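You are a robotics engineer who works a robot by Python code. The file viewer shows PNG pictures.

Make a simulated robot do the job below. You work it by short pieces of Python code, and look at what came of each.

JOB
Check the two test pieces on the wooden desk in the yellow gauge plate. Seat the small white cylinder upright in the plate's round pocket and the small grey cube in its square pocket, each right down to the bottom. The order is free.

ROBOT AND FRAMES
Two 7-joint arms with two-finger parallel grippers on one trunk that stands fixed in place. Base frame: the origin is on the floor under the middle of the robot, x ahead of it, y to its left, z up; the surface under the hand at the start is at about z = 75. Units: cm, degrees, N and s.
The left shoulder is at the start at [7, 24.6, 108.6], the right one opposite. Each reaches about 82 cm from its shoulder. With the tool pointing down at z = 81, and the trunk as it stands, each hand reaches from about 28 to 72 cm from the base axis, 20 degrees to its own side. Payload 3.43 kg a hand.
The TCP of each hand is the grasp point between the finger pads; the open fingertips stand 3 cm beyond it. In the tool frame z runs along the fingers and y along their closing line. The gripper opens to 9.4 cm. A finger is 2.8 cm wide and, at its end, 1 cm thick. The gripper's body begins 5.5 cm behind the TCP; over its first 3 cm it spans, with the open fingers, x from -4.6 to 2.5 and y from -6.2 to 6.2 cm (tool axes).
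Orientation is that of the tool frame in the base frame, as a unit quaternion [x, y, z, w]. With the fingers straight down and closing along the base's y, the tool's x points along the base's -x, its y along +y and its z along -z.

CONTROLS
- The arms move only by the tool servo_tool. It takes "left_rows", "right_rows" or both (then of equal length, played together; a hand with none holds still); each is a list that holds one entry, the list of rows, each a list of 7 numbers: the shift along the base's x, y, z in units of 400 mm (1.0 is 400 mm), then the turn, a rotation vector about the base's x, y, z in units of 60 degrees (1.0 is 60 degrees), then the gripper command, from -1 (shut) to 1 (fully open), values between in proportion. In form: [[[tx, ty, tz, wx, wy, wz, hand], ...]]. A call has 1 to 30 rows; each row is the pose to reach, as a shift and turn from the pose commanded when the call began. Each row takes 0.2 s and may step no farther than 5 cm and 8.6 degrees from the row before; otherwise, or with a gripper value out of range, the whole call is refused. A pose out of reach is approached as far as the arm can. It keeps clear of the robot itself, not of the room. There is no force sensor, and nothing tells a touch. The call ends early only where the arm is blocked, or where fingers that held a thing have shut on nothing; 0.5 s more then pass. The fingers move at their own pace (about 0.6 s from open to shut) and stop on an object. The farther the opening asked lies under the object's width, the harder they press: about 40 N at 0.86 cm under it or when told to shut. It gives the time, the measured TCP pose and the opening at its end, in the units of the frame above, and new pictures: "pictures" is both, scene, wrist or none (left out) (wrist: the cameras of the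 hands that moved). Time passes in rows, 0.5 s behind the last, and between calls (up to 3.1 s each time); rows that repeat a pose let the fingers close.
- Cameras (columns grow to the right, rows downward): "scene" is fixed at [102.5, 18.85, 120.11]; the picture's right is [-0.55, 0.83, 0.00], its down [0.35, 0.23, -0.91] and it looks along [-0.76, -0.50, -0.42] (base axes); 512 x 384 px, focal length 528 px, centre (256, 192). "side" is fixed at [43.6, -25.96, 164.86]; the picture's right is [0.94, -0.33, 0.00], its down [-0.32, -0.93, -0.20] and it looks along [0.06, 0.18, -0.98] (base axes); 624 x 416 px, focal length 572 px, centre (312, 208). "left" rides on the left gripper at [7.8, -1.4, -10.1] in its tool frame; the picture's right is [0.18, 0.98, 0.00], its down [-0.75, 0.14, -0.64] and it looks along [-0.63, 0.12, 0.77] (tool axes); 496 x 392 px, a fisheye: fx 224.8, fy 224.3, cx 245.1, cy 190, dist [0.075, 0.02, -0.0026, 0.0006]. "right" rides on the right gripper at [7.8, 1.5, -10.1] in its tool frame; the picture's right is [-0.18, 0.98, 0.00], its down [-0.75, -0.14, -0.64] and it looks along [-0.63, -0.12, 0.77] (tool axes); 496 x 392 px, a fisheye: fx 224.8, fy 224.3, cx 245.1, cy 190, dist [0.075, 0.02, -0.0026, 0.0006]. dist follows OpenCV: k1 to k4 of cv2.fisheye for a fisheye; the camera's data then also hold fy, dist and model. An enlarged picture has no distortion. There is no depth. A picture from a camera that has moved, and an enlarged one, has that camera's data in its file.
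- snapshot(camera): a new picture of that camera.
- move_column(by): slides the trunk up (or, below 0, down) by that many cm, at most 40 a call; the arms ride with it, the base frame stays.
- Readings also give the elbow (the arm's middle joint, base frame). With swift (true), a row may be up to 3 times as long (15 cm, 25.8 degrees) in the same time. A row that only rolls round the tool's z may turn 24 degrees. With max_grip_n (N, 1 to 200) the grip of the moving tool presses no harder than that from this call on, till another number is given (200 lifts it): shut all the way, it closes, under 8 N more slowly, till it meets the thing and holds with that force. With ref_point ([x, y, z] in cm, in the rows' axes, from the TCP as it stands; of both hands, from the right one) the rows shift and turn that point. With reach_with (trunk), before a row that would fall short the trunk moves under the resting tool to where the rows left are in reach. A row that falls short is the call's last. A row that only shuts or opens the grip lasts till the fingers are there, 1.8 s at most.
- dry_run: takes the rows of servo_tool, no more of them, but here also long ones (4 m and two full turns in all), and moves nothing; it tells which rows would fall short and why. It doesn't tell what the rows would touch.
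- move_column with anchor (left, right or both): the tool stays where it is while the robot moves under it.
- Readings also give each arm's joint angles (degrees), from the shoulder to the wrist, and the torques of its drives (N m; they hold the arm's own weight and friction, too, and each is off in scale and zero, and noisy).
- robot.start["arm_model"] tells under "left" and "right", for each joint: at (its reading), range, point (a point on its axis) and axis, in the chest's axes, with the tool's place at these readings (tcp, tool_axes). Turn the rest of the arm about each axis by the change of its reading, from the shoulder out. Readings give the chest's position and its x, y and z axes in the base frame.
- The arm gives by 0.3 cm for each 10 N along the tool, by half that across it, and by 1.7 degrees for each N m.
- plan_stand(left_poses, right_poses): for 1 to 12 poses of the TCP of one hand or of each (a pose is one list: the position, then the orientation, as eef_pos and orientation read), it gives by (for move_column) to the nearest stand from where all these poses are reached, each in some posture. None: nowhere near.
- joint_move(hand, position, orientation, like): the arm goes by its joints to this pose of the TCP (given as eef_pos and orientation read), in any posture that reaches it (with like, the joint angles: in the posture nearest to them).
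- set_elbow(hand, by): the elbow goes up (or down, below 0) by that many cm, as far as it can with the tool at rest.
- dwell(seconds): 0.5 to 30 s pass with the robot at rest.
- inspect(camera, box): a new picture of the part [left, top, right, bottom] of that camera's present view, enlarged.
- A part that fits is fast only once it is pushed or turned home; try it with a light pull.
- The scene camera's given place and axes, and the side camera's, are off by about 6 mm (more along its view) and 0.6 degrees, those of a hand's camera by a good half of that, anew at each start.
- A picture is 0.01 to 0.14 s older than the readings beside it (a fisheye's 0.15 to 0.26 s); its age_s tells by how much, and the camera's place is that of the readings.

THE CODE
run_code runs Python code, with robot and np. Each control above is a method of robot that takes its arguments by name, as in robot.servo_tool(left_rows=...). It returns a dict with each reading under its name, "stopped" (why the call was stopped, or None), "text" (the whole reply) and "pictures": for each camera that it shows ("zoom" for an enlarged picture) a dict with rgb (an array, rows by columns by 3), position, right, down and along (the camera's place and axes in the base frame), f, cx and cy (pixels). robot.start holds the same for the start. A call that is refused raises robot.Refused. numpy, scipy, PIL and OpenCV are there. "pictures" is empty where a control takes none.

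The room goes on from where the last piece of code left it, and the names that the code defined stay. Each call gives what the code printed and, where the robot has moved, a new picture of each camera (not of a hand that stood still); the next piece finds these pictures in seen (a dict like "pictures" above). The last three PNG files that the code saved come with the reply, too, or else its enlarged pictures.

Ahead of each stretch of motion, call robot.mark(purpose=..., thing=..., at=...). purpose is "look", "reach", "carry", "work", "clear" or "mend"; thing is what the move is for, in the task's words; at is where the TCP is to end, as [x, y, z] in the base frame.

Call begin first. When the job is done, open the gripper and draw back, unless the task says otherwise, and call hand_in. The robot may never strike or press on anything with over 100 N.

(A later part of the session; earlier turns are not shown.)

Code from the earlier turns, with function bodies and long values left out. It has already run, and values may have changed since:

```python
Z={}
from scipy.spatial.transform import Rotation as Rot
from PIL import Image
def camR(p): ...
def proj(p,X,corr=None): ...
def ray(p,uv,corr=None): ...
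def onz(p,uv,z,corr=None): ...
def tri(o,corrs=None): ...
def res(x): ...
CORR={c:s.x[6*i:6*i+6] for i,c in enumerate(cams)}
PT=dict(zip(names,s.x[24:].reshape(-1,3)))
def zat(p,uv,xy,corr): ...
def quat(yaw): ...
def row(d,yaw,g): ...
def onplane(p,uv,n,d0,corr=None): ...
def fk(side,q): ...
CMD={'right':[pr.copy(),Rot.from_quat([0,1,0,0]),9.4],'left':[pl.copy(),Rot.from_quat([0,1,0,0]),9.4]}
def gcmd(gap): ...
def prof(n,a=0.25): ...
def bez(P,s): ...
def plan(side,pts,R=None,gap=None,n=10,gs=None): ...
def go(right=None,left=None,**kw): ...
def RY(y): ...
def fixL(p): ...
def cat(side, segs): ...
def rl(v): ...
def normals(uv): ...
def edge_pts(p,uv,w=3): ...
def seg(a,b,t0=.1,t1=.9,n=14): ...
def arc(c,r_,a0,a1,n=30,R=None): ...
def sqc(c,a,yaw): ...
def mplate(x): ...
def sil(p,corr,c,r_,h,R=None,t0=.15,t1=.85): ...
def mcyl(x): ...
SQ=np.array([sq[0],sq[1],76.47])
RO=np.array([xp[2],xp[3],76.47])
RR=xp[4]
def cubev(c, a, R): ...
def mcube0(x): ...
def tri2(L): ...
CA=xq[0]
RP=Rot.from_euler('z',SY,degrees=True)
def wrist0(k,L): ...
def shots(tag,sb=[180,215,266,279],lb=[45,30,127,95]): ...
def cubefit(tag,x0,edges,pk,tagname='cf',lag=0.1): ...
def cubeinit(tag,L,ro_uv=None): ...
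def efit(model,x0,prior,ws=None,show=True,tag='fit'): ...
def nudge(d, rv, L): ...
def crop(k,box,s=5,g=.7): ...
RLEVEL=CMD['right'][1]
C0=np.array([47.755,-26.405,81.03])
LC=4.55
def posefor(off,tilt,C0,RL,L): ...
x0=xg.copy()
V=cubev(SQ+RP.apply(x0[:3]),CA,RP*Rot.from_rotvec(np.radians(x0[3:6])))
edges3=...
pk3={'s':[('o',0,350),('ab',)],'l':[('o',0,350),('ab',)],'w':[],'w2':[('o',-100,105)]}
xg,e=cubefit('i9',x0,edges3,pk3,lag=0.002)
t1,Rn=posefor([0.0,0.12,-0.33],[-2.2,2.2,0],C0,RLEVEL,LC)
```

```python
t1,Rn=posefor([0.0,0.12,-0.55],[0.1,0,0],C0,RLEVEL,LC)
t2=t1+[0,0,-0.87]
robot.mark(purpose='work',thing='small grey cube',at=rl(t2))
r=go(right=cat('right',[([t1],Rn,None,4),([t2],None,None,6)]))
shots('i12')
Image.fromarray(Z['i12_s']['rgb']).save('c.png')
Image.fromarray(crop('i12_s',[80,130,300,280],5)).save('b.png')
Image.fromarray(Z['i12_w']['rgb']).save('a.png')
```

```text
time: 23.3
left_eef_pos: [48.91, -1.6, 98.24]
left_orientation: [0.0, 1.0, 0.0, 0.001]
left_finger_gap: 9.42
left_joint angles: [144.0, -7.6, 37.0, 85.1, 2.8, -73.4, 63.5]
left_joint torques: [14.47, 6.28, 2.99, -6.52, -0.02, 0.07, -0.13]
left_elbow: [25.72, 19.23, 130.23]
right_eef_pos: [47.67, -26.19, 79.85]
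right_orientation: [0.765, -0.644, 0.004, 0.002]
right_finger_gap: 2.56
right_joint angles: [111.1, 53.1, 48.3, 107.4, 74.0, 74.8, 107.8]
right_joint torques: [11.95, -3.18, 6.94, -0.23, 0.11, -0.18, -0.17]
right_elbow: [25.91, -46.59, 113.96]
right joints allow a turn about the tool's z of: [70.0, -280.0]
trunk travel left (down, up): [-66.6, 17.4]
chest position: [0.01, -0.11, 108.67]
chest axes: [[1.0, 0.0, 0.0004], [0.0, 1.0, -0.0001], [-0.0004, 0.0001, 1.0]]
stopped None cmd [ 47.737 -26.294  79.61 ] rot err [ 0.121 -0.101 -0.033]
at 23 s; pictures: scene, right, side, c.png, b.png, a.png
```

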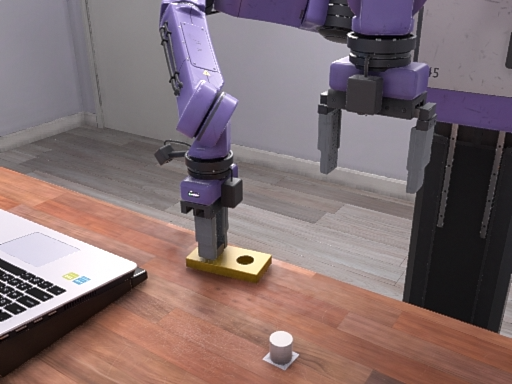

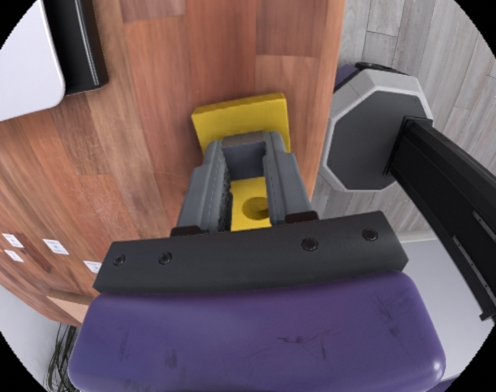

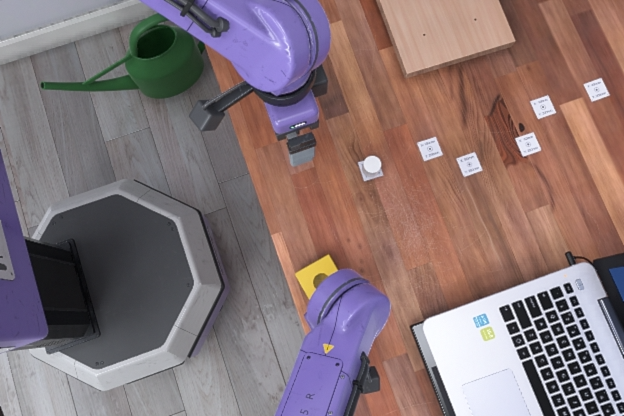

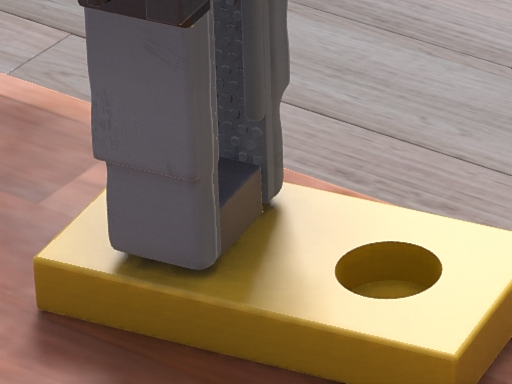

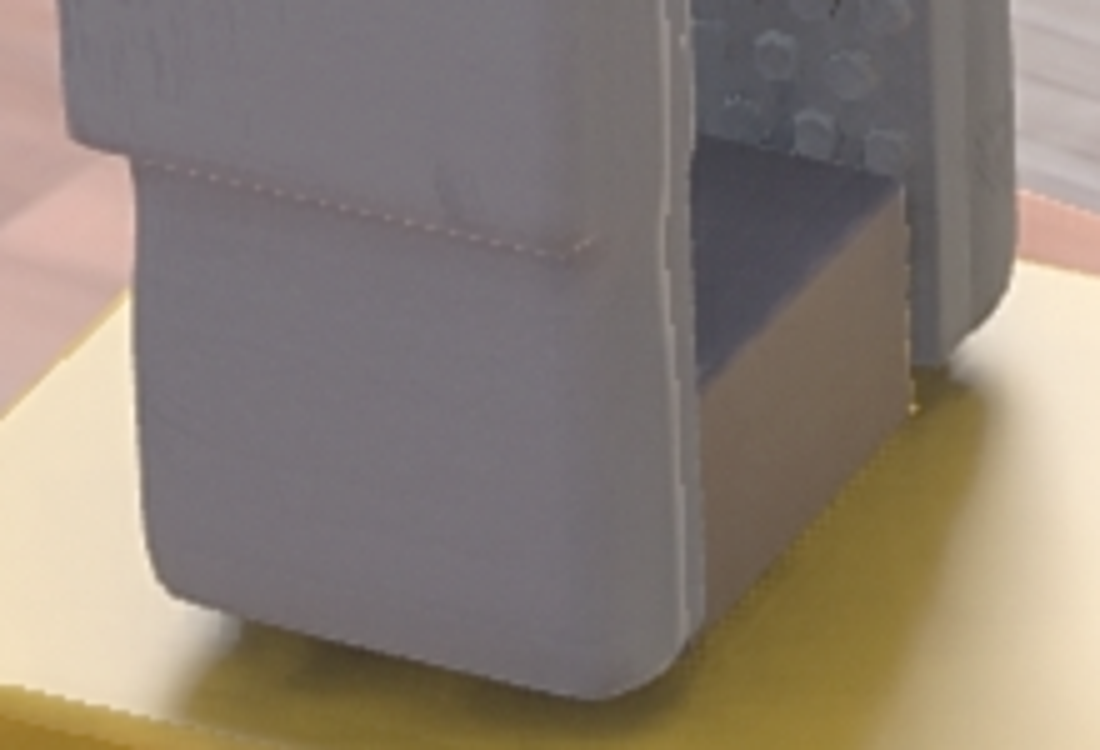

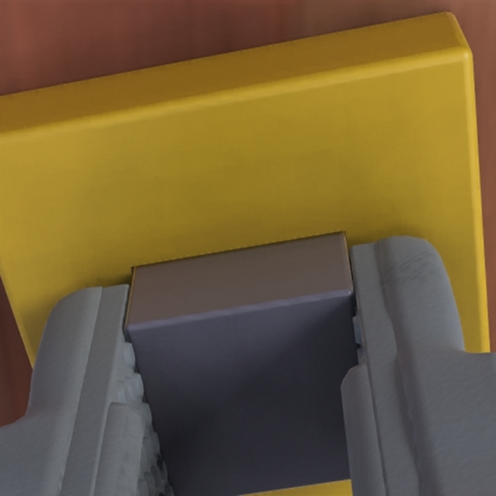

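```python
p0=CMD['right'][0]; R0=CMD['right'][1]; g=gcmd(4.6)
zs=[0.2,0.2,0.25,0.6,1.3,2.1,2.8,3.3,3.5]
rr=[[0,0,z/40,0,0,0,g] for z in zs]
lp=plan('left',[CMD['left'][0]+[-2,15,0]],n=7)
lr=[[0,0,0,0,0,0,1]]*2+lp[0]
print(robot.dry_run(right_rows=[rr],left_rows=[lr])['text'])
robot.mark(purpose='clear',thing='small grey cube',at=rl(p0+[0,0,3.5]))
r=go(right=(rr,[p0+[0,0,3.5],R0,4.6]),left=(lr,lp[1]))
Z['k1_s']=robot.inspect(camera='scene',box=[183,222,275,291])['pictures']['zoom']
Z['k1_w']=robot.inspect(camera='right',box=[190,80,310,230])['pictures']['zoom']
```

```text
every row is in reach
time: 25.5
left_eef_pos: [46.84, 13.37, 98.21]
left_orientation: [0.001, 1.0, -0.001, 0.001]
left_finger_gap: 9.42
left_joint angles: [154.3, 11.4, 26.3, 106.3, -6.5, -66.7, 52.4]
left_joint torques: [13.9, 1.79, 3.51, -6.06, 0.0, -0.06, -0.1]
left_elbow: [21.47, 28.96, 133.3]
right_eef_pos: [47.67, -26.28, 83.13]
right_orientation: [0.765, -0.644, 0.004, 0.002]
right_finger_gap: 4.55
right_joint angles: [115.8, 54.6, 48.6, 109.3, 75.0, 79.3, 105.5]
right_joint torques: [14.34, -2.48, 8.01, -0.44, 0.0, 0.04, -0.2]
right_elbow: [24.68, -46.74, 114.89]
left joints allow a turn about the tool's z of: [310.0, -130.0]
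right joints allow a turn about the tool's z of: [70.0, -270.0]
trunk travel left (down, up): [-66.6, 17.4]
chest position: [-0.01, -0.09, 108.57]
chest axes: [[1.0, 0.0, -0.0002], [0.0, 1.0, 0.0001], [0.0002, -0.0001, 1.0]]
stopped None cmd [ 47.737 -26.294  83.11 ] rot err [ 0.121 -0.101 -0.033]
at 25 s; pictures: scene, right, left, side, 127_zoom.png, 128_zoom.png
```

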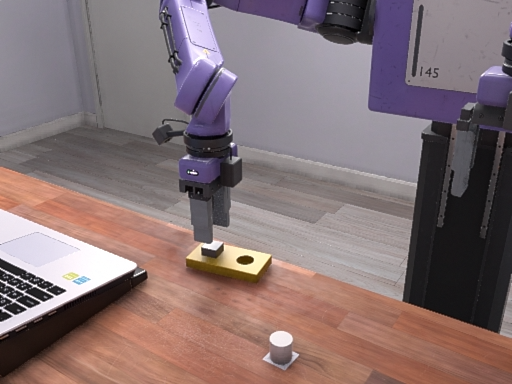

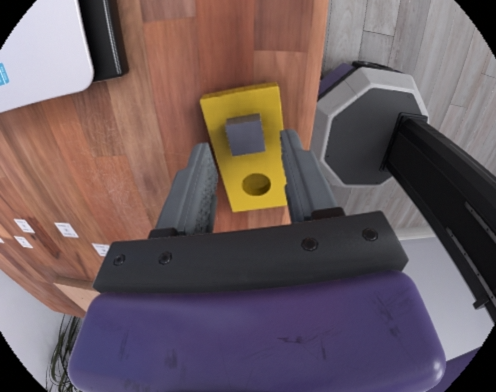

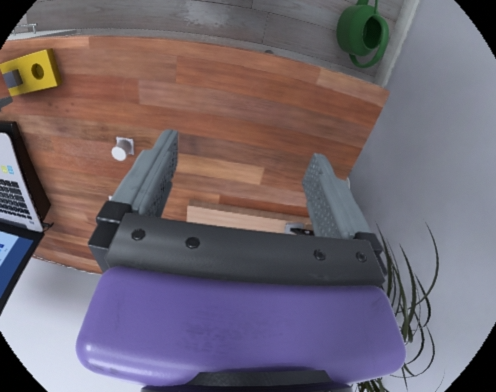

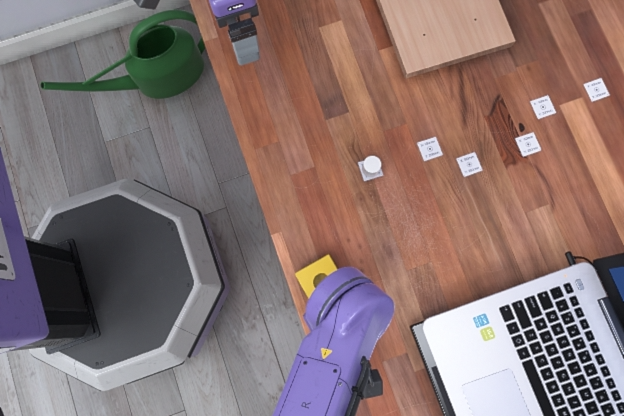

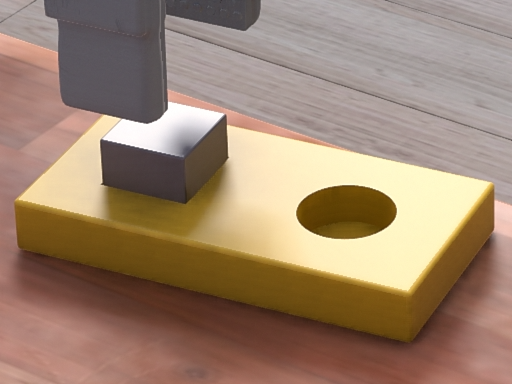

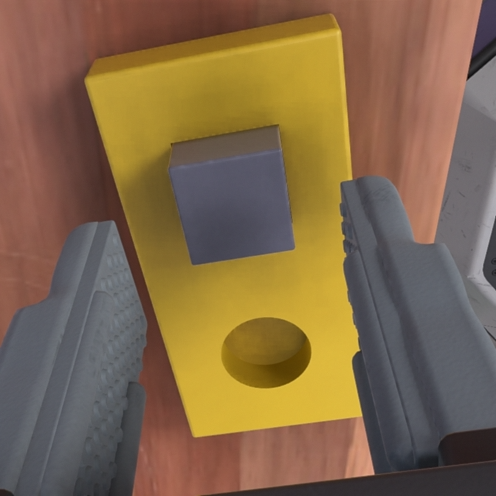

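```python
for top,bot in [((101,141),(103,184)),((183,157),(186,203)),((227,114),(228,158))]:
    b=onz(Z['k1_s'],bot,76.47,CORR['scene']); print('cube proud',zat(Z['k1_s'],top,b[:2],CORR['scene'])[2]-76.47)
cy=PT['cy']; tgt=np.array([cy[0]+0.01,cy[1],79.42]); p0=CMD['right'][0]
pl_=plan('right',[p0+[2,3,3],tgt+[0,0,9],tgt+[0,0,7],tgt+[0,0,4],tgt],RY(99.3),n=18)
print(np.array(pl_[0])[-7:,:3]*40+p0-tgt)
d=robot.dry_run(right_rows=[pl_[0]]); print(d['text'])
if 'every row' in d['text']:
    robot.mark(purpose='reach',thing='small white cylinder',at=rl(tgt))
    r=go(right=pl_)
    Z['m1_w']=robot.inspect(camera='right',box=[190,100,310,206])['pictures']['zoom']
    Z['m1_s']=robot.inspect(camera='scene',box=[240,315,326,379])['pictures']['zoom']
    Z['m1_l']=robot.inspect(camera='left',box=[82,118,164,183])['pictures']['zoom']
```

```text
cube proud 1.3903374613287838
cube proud 1.4773346798665443
cube proud 1.4371816871624787
[[-1.64  -2.622  6.607]
 [-0.623 -0.996  5.648]
 [-0.098 -0.157  3.835]
 [-0.008 -0.014  2.163]
 [-0.    -0.     0.961]
 [-0.    -0.     0.24 ]
 [ 0.     0.     0.   ]]
every row is in reach
time: 29.4
left_eef_pos: [46.84, 13.36, 98.22]
left_orientation: [0.0, 1.0, 0.0, 0.001]
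left_finger_gap: 9.42
left_joint angles: [154.3, 11.3, 26.3, 106.3, -6.4, -66.8, 52.4]
left_joint torques: [13.37, 2.05, 3.83, -6.23, -0.02, 0.0, -0.12]
left_elbow: [21.47, 28.96, 133.3]
right_eef_pos: [60.33, -6.26, 79.33]
right_orientation: [0.762, -0.647, 0.0, 0.0]
right_finger_gap: 4.55
right_joint angles: [94.8, 9.0, 61.1, 58.8, 86.3, 81.6, 102.3]
right_joint torques: [19.31, 0.14, 6.47, -1.9, 0.02, -0.11, -0.11]
right_elbow: [35.97, -26.51, 109.92]
right joints allow a turn about the tool's z of: [70.0, -270.0]
trunk travel left (down, up): [-66.6, 17.4]
chest position: [-0.01, -0.07, 108.57]
chest axes: [[1.0, 0.0, -0.0002], [0.0, 1.0, 0.0], [0.0002, 0.0, 1.0]]
stopped None cmd [60.349 -6.293 79.42 ] rot err [-0.    -0.     0.032]
at 29 s; pictures: scene, right, side, 132_zoom.png, 133_zoom.png, 134_zoom.png
```

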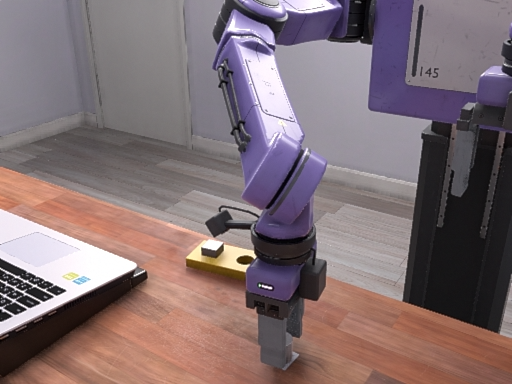

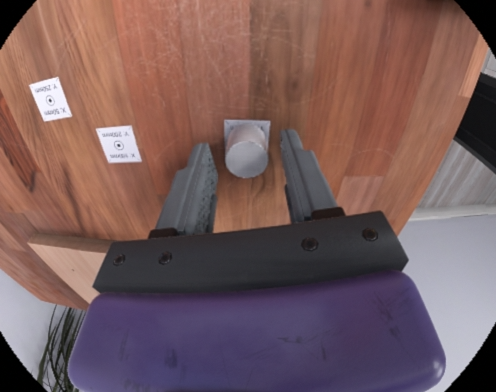

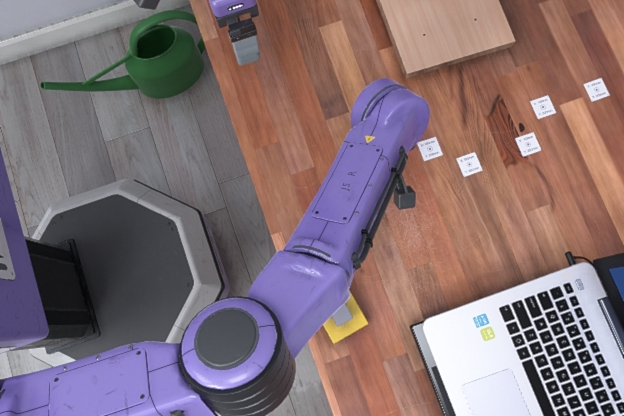

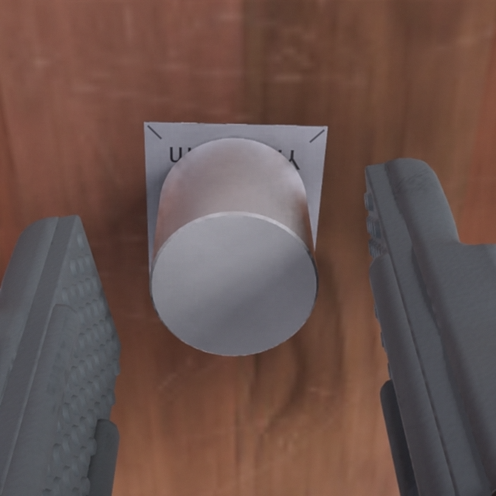

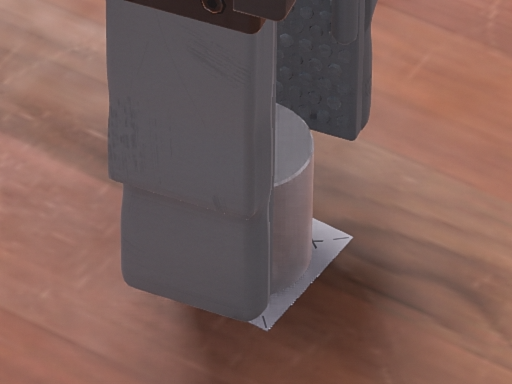

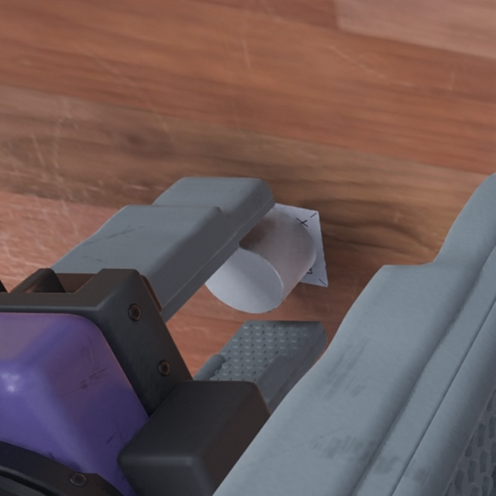

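```python
robot.mark(purpose='reach',thing='small white cylinder',at=rl(CMD['right'][0]))
r=go(right=([[0,0,0,0,0,0,-1]],[CMD['right'][0],CMD['right'][1],0.0]),max_grip_n=20)
Z['m2_w']=robot.inspect(camera='right',box=[190,100,310,206])['pictures']['zoom']
Z['m2_s']=robot.inspect(camera='scene',box=[240,315,326,379])['pictures']['zoom']
# present place of the round pocket
WS=(6,3,2)
xr,e=efit(lambda x:[('k1_s',proj(Z['k1_s'],arc(np.array([x[0],x[1],76.47]),RR,0,350,36),CORR['scene']))],RO[:2]+[-0.05,0.08],lambda x:np.zeros(0),show=False); print('round pocket',xr,RO)
# cylinder and cube in the hand, by the same wrist camera
def intool(k,r_,X): return Rot.from_quat(r_['right_orientation']).inv().apply(X-Z[k]['position'])+[7.8,1.5,-10.1]
x0=onz(Z['m2_w'],(234,283),77.65,CORR['right'])
WS=(8,4,2)
xt,e=efit(lambda x:[('m2_w',proj(Z['m2_w'],arc(np.array([x[0],x[1],77.635]),1.362,50,150),CORR['right'])),('m2_w',proj(Z['m2_w'],arc(np.array([x[0],x[1],74.88]),1.362,-130,-30),CORR['right']))],x0[:2],lambda x:np.zeros(0),tag='m2')
print('cyl in tool',intool('m2_w',r,np.r_[xt,74.87]))
Image.fromarray(Z['m2_s']['rgb']).save('a.png')
```

```text
time: 30.7
left_eef_pos: [46.83, 13.36, 98.22]
left_orientation: [0.0, 1.0, 0.0, 0.001]
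left_finger_gap: 9.42
left_joint angles: [154.3, 11.3, 26.3, 106.3, -6.4, -66.8, 52.4]
left_joint torques: [13.49, 1.66, 3.88, -6.15, -0.04, 0.02, -0.12]
left_elbow: [21.47, 28.96, 133.3]
right_eef_pos: [60.37, -6.27, 79.36]
right_orientation: [0.762, -0.647, 0.0, 0.0]
right_finger_gap: 2.61
right_joint angles: [94.8, 8.9, 61.1, 58.7, 86.3, 81.7, 102.2]
right_joint torques: [19.21, -0.81, 6.43, -2.17, 0.06, -0.02, -0.16]
right_elbow: [36.21, -26.8, 109.61]
right joints allow a turn about the tool's z of: [70.0, -270.0]
trunk travel left (down, up): [-66.6, 17.4]
chest position: [-0.01, -0.07, 108.57]
chest axes: [[1.0, 0.0, -0.0002], [0.0, 1.0, 0.0], [0.0002, 0.0, 1.0]]
stopped None cmd [60.349 -6.293 79.42 ] rot err [-0.    -0.     0.032]
round pocket [ 46.831 -20.738] [ 46.864 -20.843  76.47 ]
m2_w mean -0.41 sd 1.11 | m2_w mean -0.17 sd 1.35 | 
cyl in tool [0.215 0.281 4.54 ]
at 31 s; pictures: scene, right, side, m2.png, a.png
```

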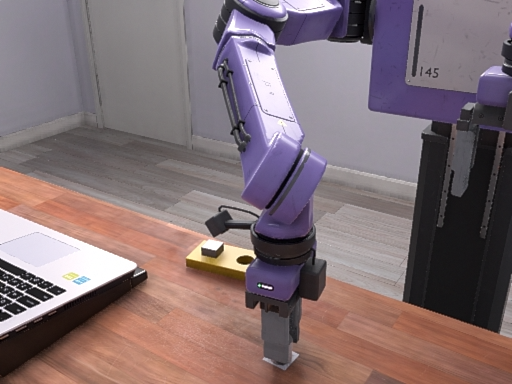

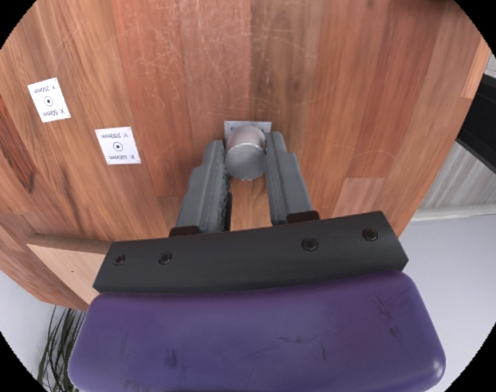

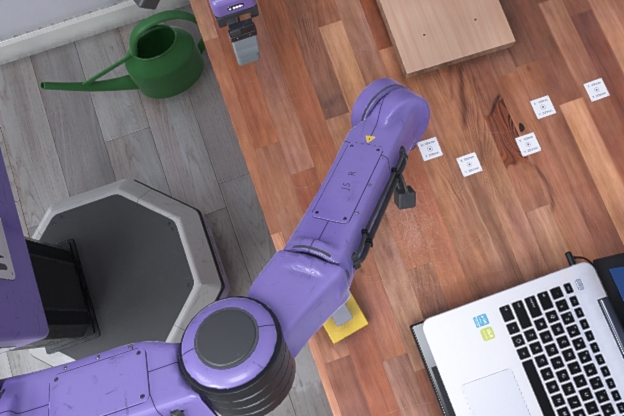

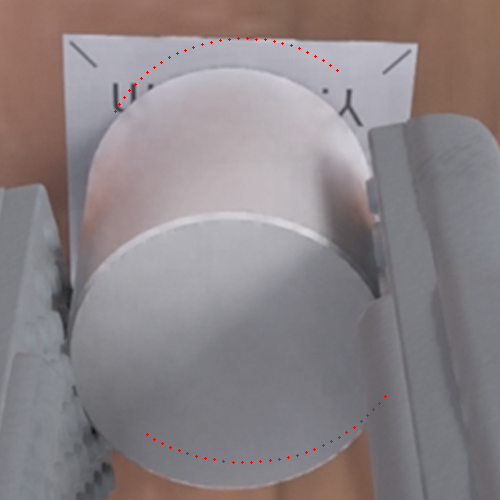

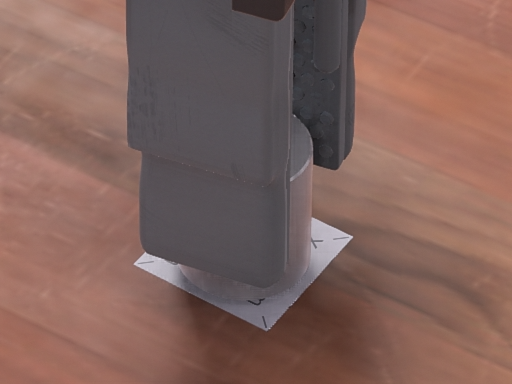

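```python
C1=np.array([xr[0]+0.01,xr[1],81.07]); RL1=RY(99.3); L1=4.55
tgt,Rn=posefor([0,-0.35,0.5],[-10,0,0],C1,RL1,L1); p0=CMD['right'][0]
pl_=plan('right',[p0+[0,0,7],tgt+[0,0,4],tgt+[0,0,2.5],tgt],Rn,n=15)
d=robot.dry_run(right_rows=[pl_[0]]); print(d['text'])
if 'every row' in d['text']:
    robot.mark(purpose='carry',thing='small white cylinder',at=rl(tgt))
    r=go(right=pl_)
    r=robot.dwell(seconds=0.5); print(r['time'],r['right_eef_pos'],r['right_orientation'])
    def shots2(tag):
        Z[tag+'_w']=robot.inspect(camera='right',box=[200,100,292,186])['pictures']['zoom']
        Z[tag+'_s']=robot.inspect(camera='scene',box=[195,222,281,286])['pictures']['zoom']
        Z[tag+'_l']=robot.inspect(camera='left',box=[8,48,66,96])['pictures']['zoom']
    shots2('j1')
```

```text
every row is in reach
time: 32.9
left_eef_pos: [46.81, 13.32, 98.24]
left_orientation: [0.0, 1.0, 0.0, 0.001]
left_finger_gap: 9.42
left_joint angles: [154.3, 11.3, 26.3, 106.2, -6.4, -66.8, 52.4]
left_joint torques: [13.9, 1.18, 3.76, -6.05, -0.05, 0.04, -0.1]
left_elbow: [21.47, 28.96, 133.3]
right_eef_pos: [52.55, -14.46, 84.7]
right_orientation: [0.762, -0.646, 0.039, 0.029]
right_finger_gap: 0.85
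right_joint angles: [110.4, 29.2, 56.1, 94.0, 79.4, 83.1, 114.0]
right_joint torques: [17.38, -0.62, 7.75, -1.8, 0.11, 0.08, -0.23]
right_elbow: [32.71, -36.8, 116.35]
right joints allow a turn about the tool's z of: [60.0, -280.0]
trunk travel left (down, up): [-66.6, 17.4]
chest position: [-0.04, -0.12, 108.57]
chest axes: [[1.0, 0.0, 0.0001], [0.0, 1.0, 0.0005], [-0.0001, -0.0005, 1.0]]
stopped in row 9 (right hand): the held thing left the tool; the commanded pose is now the measured one
stopped stopped in row 9 (right hand): the held thing left the tool; the commanded pose is now the measured one cmd [ 46.77  -20.303  81.501] rot err [4.44  0.367 0.151]
33.4 [52.57, -14.44, 84.67] [0.762, -0.646, 0.037, 0.031]
at 33 s; pictures: scene, right, side, 143_zoom.png, 144_zoom.png, 145_zoom.png
```

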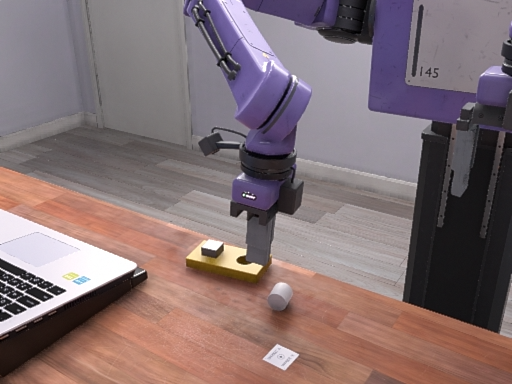

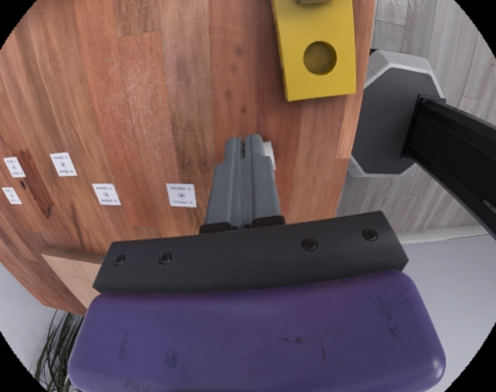

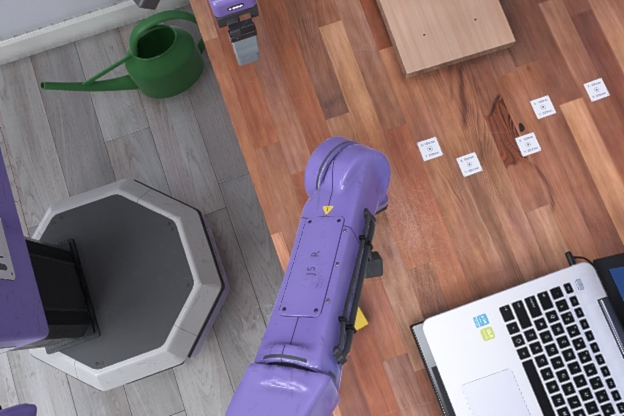

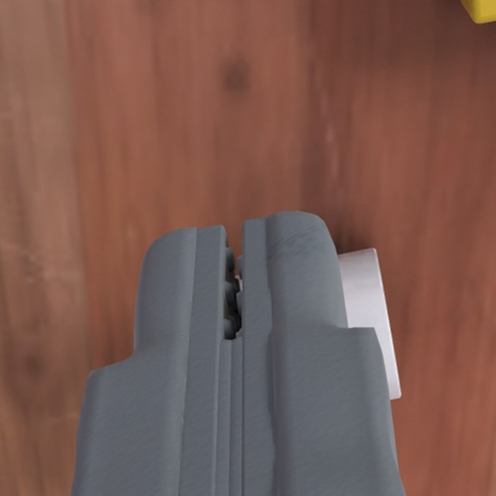

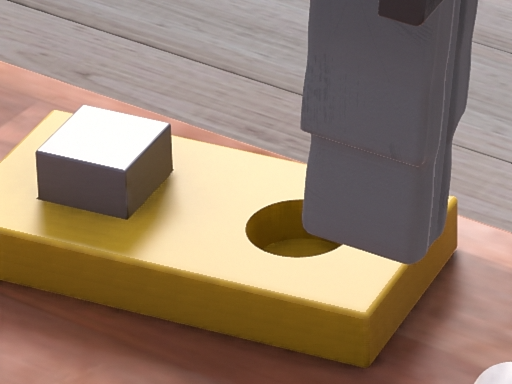

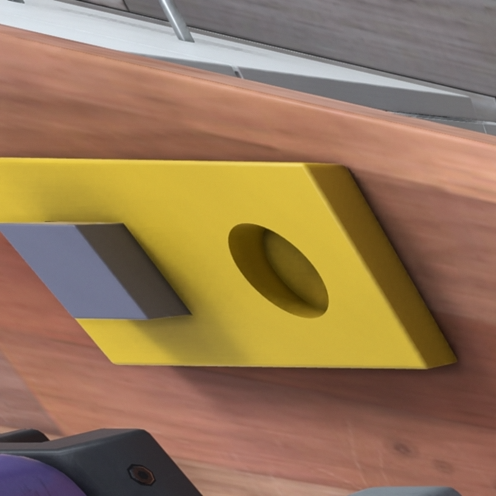

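```python
CMD['right']=[np.array(r['right_eef_pos']),Rot.from_quat(r['right_orientation']),0.0]
sn=robot.snapshot(camera='scene'); print(sn.keys(), sn.get('time'))
Image.fromarray(sn['pictures']['scene']['rgb']).save('a.png')
Z['d1_s']=robot.inspect(camera='scene',box=[238,264,324,328])['pictures']['zoom']
sl=robot.snapshot(camera='left')
Image.fromarray(sl['pictures']['left']['rgb']).save('b.png');Image.fromarray(Z['d1_s']['rgb']).save('c.png')
```

```text
dict_keys(['stopped', 'text', 'taken', 'pictures']) None
at 33 s; pictures: a.png, b.png, c.png
```

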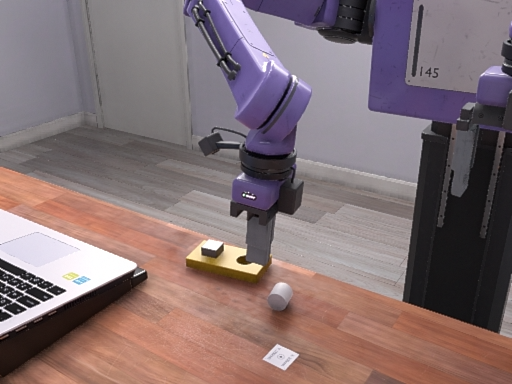

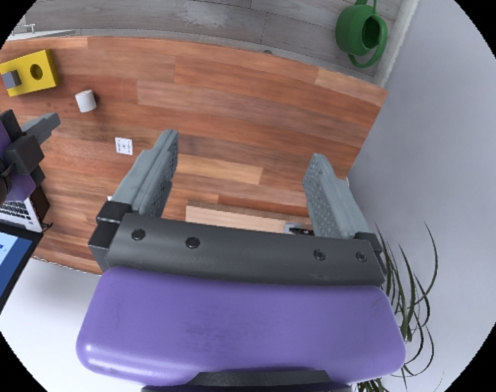

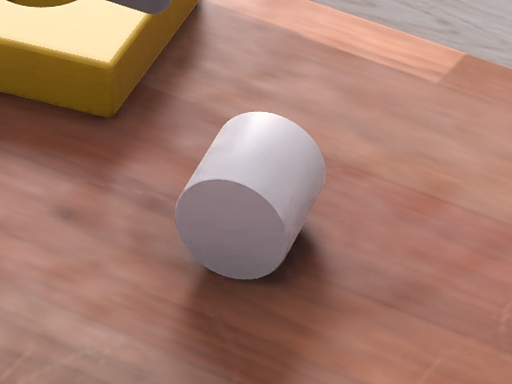

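```python
Z['d1_l']=robot.inspect(camera='left',box=[56,76,116,126])['pictures']['zoom']
CR,CH,ZT=1.37,2.78,74.87
def lying(x):
    R=Rot.from_euler('z',x[2],degrees=True)*Rot.from_euler('y',90,degrees=True); c=np.array([x[0],x[1],ZT+CR])-R.apply([0,0,CH/2]); return c,R
def mly(x):
    c,R=lying(x); out=[]
    for k,co,off in [('d1_s',CORR['scene'],0),('d1_l',CORR['left'],x[3:5])]:
        L,a=sil(Z[k],co,c,CR,CH,R)
        camz=R.inv().apply(ray(Z[k],(0,0),co)[0]-c)[2]
        at,ab=(a+180,a) if camz>CH else (a,a+180)
        cur=L+[arc(c+R.apply([0,0,CH-.015]),CR-.015,at-70,at+70,R=R),arc(c+R.apply([0,0,.015]),CR-.015,ab-70,ab+70,R=R)]
        out+=[(k,proj(Z[k],X,co)+off) for X in cur]
    return out
c0=onz(Z['d1_s'],(250,195),ZT+CR,CORR['scene']); c1=onz(Z['d1_s'],(231,229),ZT+CR,CORR['scene']); a0=np.degrees(np.arctan2(*(c1-c0)[1::-1])); print(c0,a0)
WS=(8,5,3,2)
xl,e=efit(mly,[c0[0],c0[1],a0,0,0],lambda x:x[3:]/5,tag='ly'); print(xl,e)
def ori(yaw,lean):
    # lean>0: body leans toward the camera's side
    return RY(yaw)*Rot.from_euler('y',-lean,degrees=True)
Rg=ori(xl[2]+180,-50); Rf=ori(99.3,40)
u=-np.array([np.cos(np.radians(xl[2])),np.sin(np.radians(xl[2])),0])
print('tool z at grasp',Rg.apply([0,0,1]),'x',Rg.apply([1,0,0]),'axis after',(Rf*Rg.inv()).apply(u),'tool z after',Rf.apply([0,0,1]))
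print('turns',np.degrees((Rg*CMD['right'][1].inv()).magnitude()),np.degrees((Rf*Rg.inv()).magnitude()))
```

```text
[ 51.633 -11.675  76.24 ] 12.580098151865554
d1_s mean 0.17 sd 0.78 | d1_s mean -0.17 sd 0.44 | d1_s mean -0.27 sd 0.41 | d1_s mean -0.19 sd 0.32 | d1_l mean 0.21 sd 0.30 | d1_l mean -0.35 sd 0.39 | d1_l mean 0.83 sd 0.21 | d1_l mean 0.89 sd 0.26 | 
[ 51.608 -11.663  10.8    -2.824  -4.827] [0.005 0.004 0.201 0.253 0.246]
tool z at grasp [ 0.752  0.144 -0.643] x [0.631 0.12  0.766] axis after [-0.  0.  1.] tool z after [-0.104  0.634 -0.766]
turns 99.41572036895954 120.86968974501751
at 33 s; pictures: ly.png
```

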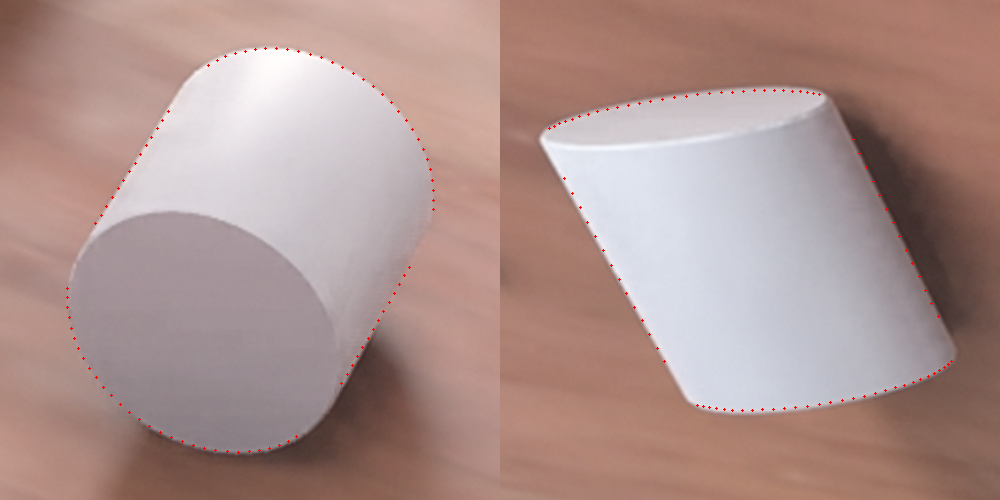

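```python
def poses(b,P,R0,R1,n,sr=None):
    # a point b (tool axes) follows the Bezier P while the tool turns from R0 to R1
    s=prof(n); C=bez(P,s); rv=(R1*R0.inv()).as_rotvec(); sr=s if sr is None else sr
    Rs=[Rot.from_rotvec(rv*x)*R0 for x in sr]
    return [(c-R.apply(b),R) for c,R in zip(C,Rs)]
def torows(PS,gaps):
    p0,R0,_=CMD['right']; gaps=np.broadcast_to(gaps,len(PS))
    return [[*map(float,(p-p0)/40),*map(float,np.degrees((R*R0.inv()).as_rotvec())/60),gcmd(g)] for (p,R),g in zip(PS,gaps)],[PS[-1][0],PS[-1][1],float(gaps[-1])]
TIP=np.array([0,0,3.1])
BODY={'tip':[[x,y,3.1] for x in(-1.4,1.4) for y in(-3.5,3.5)],'body':[[x,y,-5.5] for x in(-2.5,2.5) for y in(-6.2,6.2)],'box':[[-5.5,y,z] for y in(-2,2) for z in(-5.5,-10)],'cam':[[x,y,z] for x,z in((10,-11),(7,-9)) for y in(-1,4)]}
def clear(PS): return {k:round(min((p+R.apply(v))[:,2].min() for p,R in PS)-ZT,2) for k,v in BODY.items()}
cl=np.array([xl[0],xl[1],ZT+CR]); T=cl+u*(1.15-CH/2); T[2]=ZT+1.30
p0,R0,_=CMD['right']; t0=p0+R0.apply(TIP)
nA=18
PA=poses(TIP,[t0,T+[0,0,6.5],T+[0,0,3.2]],R0,Rg,nA)
PB=poses(TIP,[T+[0,0,3.2],T],Rg,Rg,5)
bc=Rg.inv().apply(cl-PB[-1][0]); cs=np.array([53.5,-12.5,ZT+CH/2])
PC=poses(bc,[cl+[0,0,2],cl+[0,0,4],cs+[0,0,4],cs+[0,0,1]],Rg,Rf,22)
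PD=poses(bc,[cs+[0,0,1],cs],Rf,Rf,2)
print(clear(PA),clear(PB),clear(PC),clear(PD),sep='\n')
seq=PA[1::2]+PB[-1:]+PC[1::2]+PD[-1:]+[(np.r_[cs[:2],79.4],RY(99.3))]
print(robot.dry_run(right_rows=[torows(seq,5)[0]])['text'])
Image.fromarray(np.hstack([Z['m1_w']['rgb'],Z['m2_w']['rgb']])).save('a.png')
```

```text
{'tip': np.float64(3.43), 'body': np.float64(8.11), 'box': np.float64(5.81), 'cam': np.float64(17.64)}
{'tip': np.float64(0.23), 'body': np.float64(4.91), 'box': np.float64(2.61), 'cam': np.float64(14.44)}
{'tip': np.float64(1.25), 'body': np.float64(6.95), 'box': np.float64(4.69), 'cam': np.float64(6.52)}
{'tip': np.float64(0.25), 'body': np.float64(6.13), 'box': np.float64(11.27), 'cam': np.float64(5.52)}
every row is in reach
at 33 s; pictures: scene, side, a.png
```

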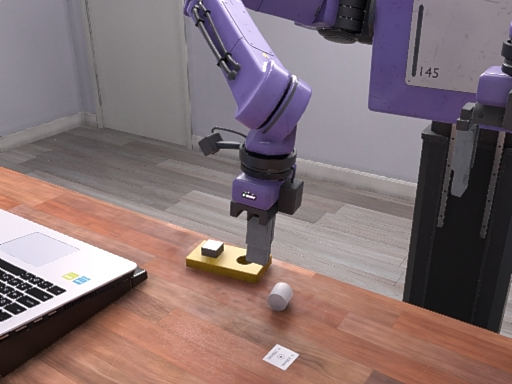

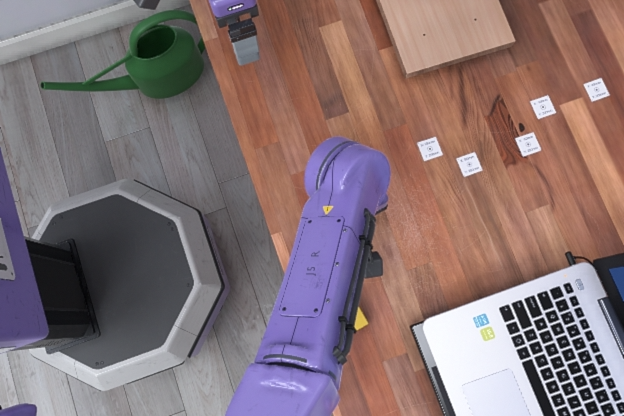

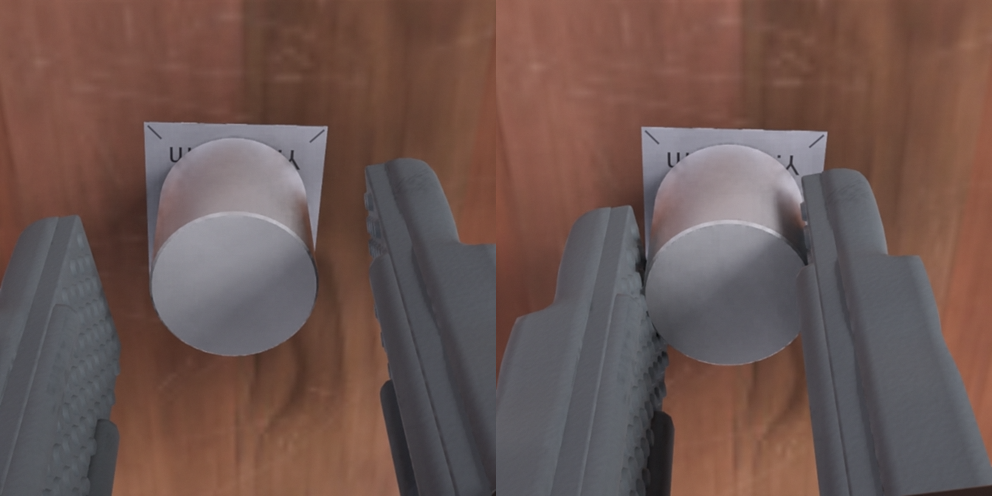

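```python
robot.mark(purpose='mend',thing='small white cylinder',at=rl(PA[-1][0]))
r=go(right=torows(PA,np.minimum(4.8,np.linspace(1.5,9,len(PA)))))
Z['e1_w']=robot.inspect(camera='right',box=[180,110,320,235])['pictures']['zoom']
Z['e1_s']=robot.inspect(camera='scene',box=[228,240,340,324])['pictures']['zoom']
Z['e1_l']=robot.inspect(camera='left',box=[46,66,116,126])['pictures']['zoom']
```

```text
time: 37.4
left_eef_pos: [46.83, 13.35, 98.22]
left_orientation: [0.0, 1.0, 0.0, 0.001]
left_finger_gap: 9.42
left_joint angles: [154.3, 11.3, 26.3, 106.3, -6.4, -66.8, 52.4]
left_joint torques: [13.52, 1.46, 3.99, -6.28, -0.01, 0.0, -0.13]
left_elbow: [21.47, 28.96, 133.3]
right_eef_pos: [49.44, -11.92, 81.4]
right_orientation: [0.903, 0.083, 0.42, -0.04]
right_finger_gap: 4.88
right_joint angles: [119.9, 24.7, 30.8, 126.9, 1.4, 61.6, 113.7]
right_joint torques: [13.1, -1.24, 5.38, -0.45, -0.4, 0.31, -0.18]
right_elbow: [31.91, -35.5, 119.73]
right joints allow a turn about the tool's z of: [160.0, -100.0]
trunk travel left (down, up): [-66.6, 17.4]
chest position: [-0.02, -0.08, 108.6]
chest axes: [[1.0, 0.0, -0.0001], [0.0, 1.0, 0.0001], [0.0001, -0.0001, 1.0]]
stopped None cmd [ 49.511 -12.063  81.363] rot err [ 0.124  0.124 -0.229]
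at 37 s; pictures: scene, right, side, 154_zoom.png, 155_zoom.png, 156_zoom.png
```

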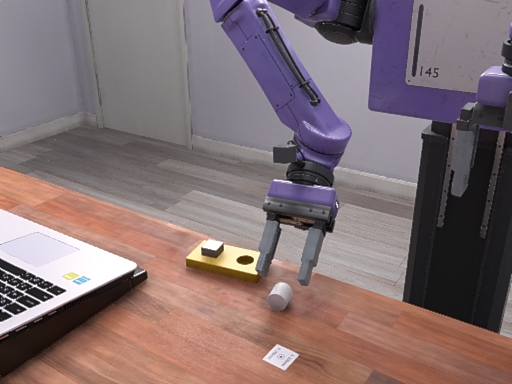

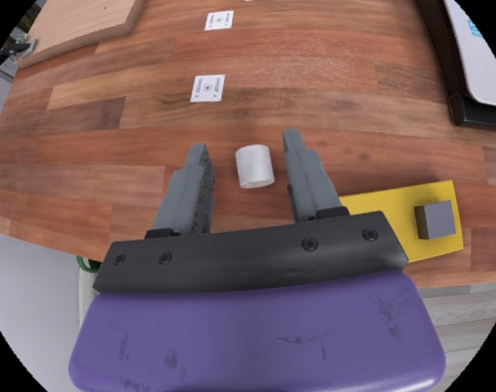

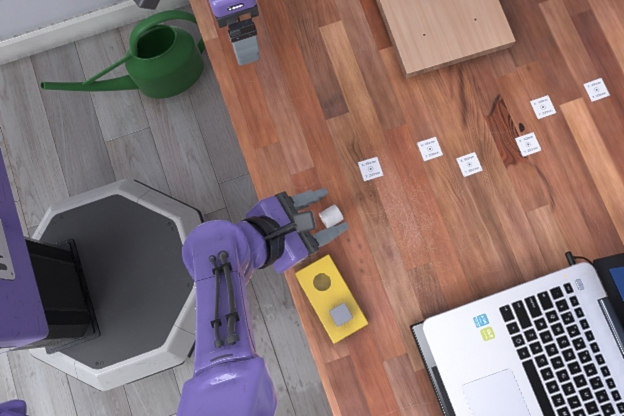

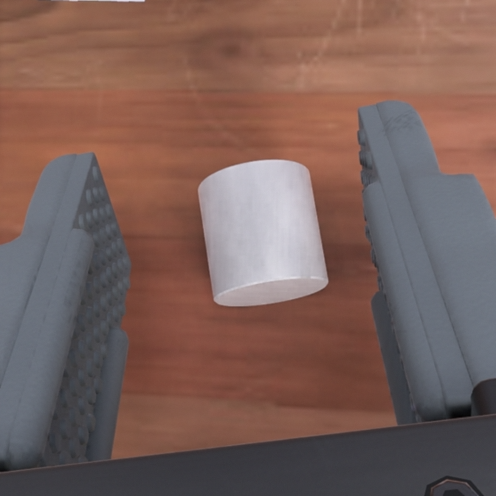

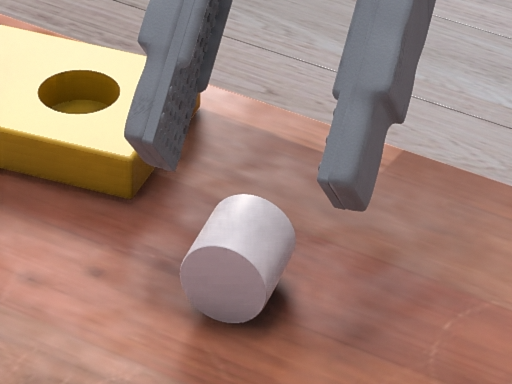

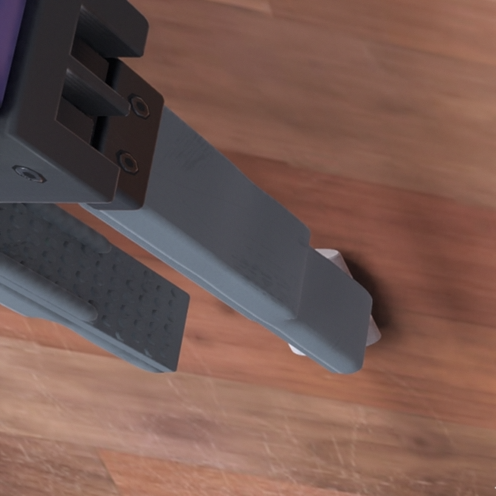

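```python
p1=np.array(r['right_eef_pos']); R1=Rot.from_quat(r['right_orientation']); RA=Rot.from_euler('z',xl[2],degrees=True)
Z['e1_d']=robot.inspect(camera='side',box=[270,180,374,250])['pictures']['zoom']
def mly2(x):
    c,R=lying(xl); out=[]
    for k,co,off in [('e1_w',CORR['right']+np.r_[x[:2],0,0,0,0],0)]:
        L,a=sil(Z[k],co,c,CR,CH,R)
        cur=L+[arc(c+R.apply([0,0,CH-.015]),CR-.015,a-70,a+70,R=R),arc(c+R.apply([0,0,.015]),CR-.015,a+110,a+250,R=R)]
        out+=[(k,proj(Z[k],X,co)+off) for X in cur]
    return out
w0=wrist0('e1_w',[(cl,(263,234))]); WS=(6,3,2)
xw,e=efit(mly2,w0[:2],lambda x:np.zeros(0),show=False); print(xw); cw=CORR['right']+np.r_[xw,0,0,0,0]
def tri3(L):
    A=np.zeros((3,3));b=np.zeros(3)
    for k,c,uv in L:
        c,d=ray(Z[k],uv,c); M=np.eye(3)-np.outer(d,d);A+=M;b+=M@c
    return np.linalg.solve(A,b)
for n,a,b in [('+y finger upper corner',(94,152),(318,180)),('+y finger lower corner',(130,283),(335,208)),('-y finger upper',(359,108),(153,144))]:
    X=tri3([('e1_w',cw,a),('e1_s',CORR['scene'],b)]); print(n,RA.inv().apply(X-cl),X[2]-ZT)
for v in [[1.35,-2.5,3.1],[-1.35,-2.5,3.1],[1.35,2.5,3.1]]: print('planned',RA.inv().apply(PA[-1][0]+Rg.apply(v)-cl))
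```

```text
[-0.227 -0.149]
+y finger upper corner [0.988 2.726 4.117] 5.487105935111188
+y finger lower corner [-1.054  2.745  1.844] 3.2143480720294804
-y finger upper [ 0.977 -2.329  4.097] 5.467137113812825
planned [1.108 2.5   4.164]
planned [-0.628  2.5    2.096]
planned [ 1.108 -2.5    4.164]
at 37 s; pictures: 158_zoom.png
```

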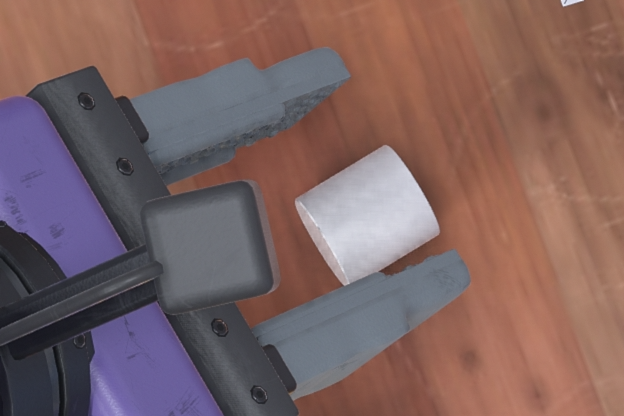

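```python
tgt=CMD['right'][0]+RA.apply([0.12,-0.18,-3.16])
robot.mark(purpose='mend',thing='small white cylinder',at=rl(tgt))
r=go(right=plan('right',[tgt],gap=4.2,n=5))
Z['e2_w']=robot.inspect(camera='right',box=[195,105,300,195])['pictures']['zoom']
Z['e2_s']=robot.inspect(camera='scene',box=[238,264,324,328])['pictures']['zoom']
if r['stopped'] is None and abs(r['right_eef_pos'][2]-tgt[2])<0.25:
    r=go(right=([[0,0,0,0,0,0,-1]],[CMD['right'][0],CMD['right'][1],0.0]),max_grip_n=10)
def shots3(tag):
    Z[tag+'_w']=robot.inspect(camera='right',box=[195,105,300,195])['pictures']['zoom']
    Z[tag+'_s']=robot.inspect(camera='scene',box=[238,264,324,328])['pictures']['zoom']
    Z[tag+'_d']=robot.inspect(camera='side',box=[270,180,374,250])['pictures']['zoom']
shots3('e3')
```

```text
time: 38.7
left_eef_pos: [46.84, 13.36, 98.22]
left_orientation: [0.0, 1.0, 0.0, 0.001]
left_finger_gap: 9.42
left_joint angles: [154.3, 11.3, 26.3, 106.3, -6.4, -66.8, 52.4]
left_joint torques: [13.27, 1.66, 3.96, -6.14, -0.03, -0.01, -0.12]
left_elbow: [21.47, 28.96, 133.3]
right_eef_pos: [49.77, -12.15, 78.3]
right_orientation: [0.902, 0.088, 0.42, -0.043]
right_finger_gap: 4.29
right_joint angles: [114.1, 24.0, 30.2, 123.5, -3.9, 62.6, 115.3]
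right_joint torques: [13.58, -0.7, 5.09, -0.16, -0.48, 0.32, -0.15]
right_elbow: [32.62, -35.19, 117.27]
right joints allow a turn about the tool's z of: [160.0, -100.0]
trunk travel left (down, up): [-66.6, 17.4]
chest position: [-0.01, -0.07, 108.6]
chest axes: [[1.0, 0.0, -0.0002], [0.0, 1.0, 0.0], [0.0002, 0.0, 1.0]]
stopped None cmd [ 49.663 -12.218  78.203] rot err [0.197 0.082 0.442]
time: 40.0
left_eef_pos: [46.83, 13.36, 98.22]
left_orientation: [0.0, 1.0, 0.0, 0.001]
left_finger_gap: 9.42
left_joint angles: [154.3, 11.3, 26.3, 106.3, -6.4, -66.8, 52.4]
left_joint torques: [13.37, 1.74, 3.81, -6.02, -0.01, 0.03, -0.11]
left_elbow: [21.47, 28.96, 133.3]
right_eef_pos: [49.8, -12.14, 78.26]
right_orientation: [0.902, 0.085, 0.42, -0.041]
right_finger_gap: 2.66
right_joint angles: [113.9, 24.0, 30.3, 123.3, -3.7, 62.8, 115.2]
right_joint torques: [13.64, -0.15, 5.16, 0.11, -0.43, 0.13, -0.23]
right_elbow: [32.43, -35.01, 117.16]
right joints allow a turn about the tool's z of: [160.0, -100.0]
trunk travel left (down, up): [-66.6, 17.4]
chest position: [-0.02, -0.07, 108.6]
chest axes: [[1.0, 0.0, -0.0001], [0.0, 1.0, 0.0], [0.0001, 0.0, 1.0]]
stopped None cmd [ 49.663 -12.218  78.203] rot err [0.135 0.076 0.035]
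at 40 s; pictures: scene, right, side, 163_zoom.png, 164_zoom.png, 165_zoom.png
```

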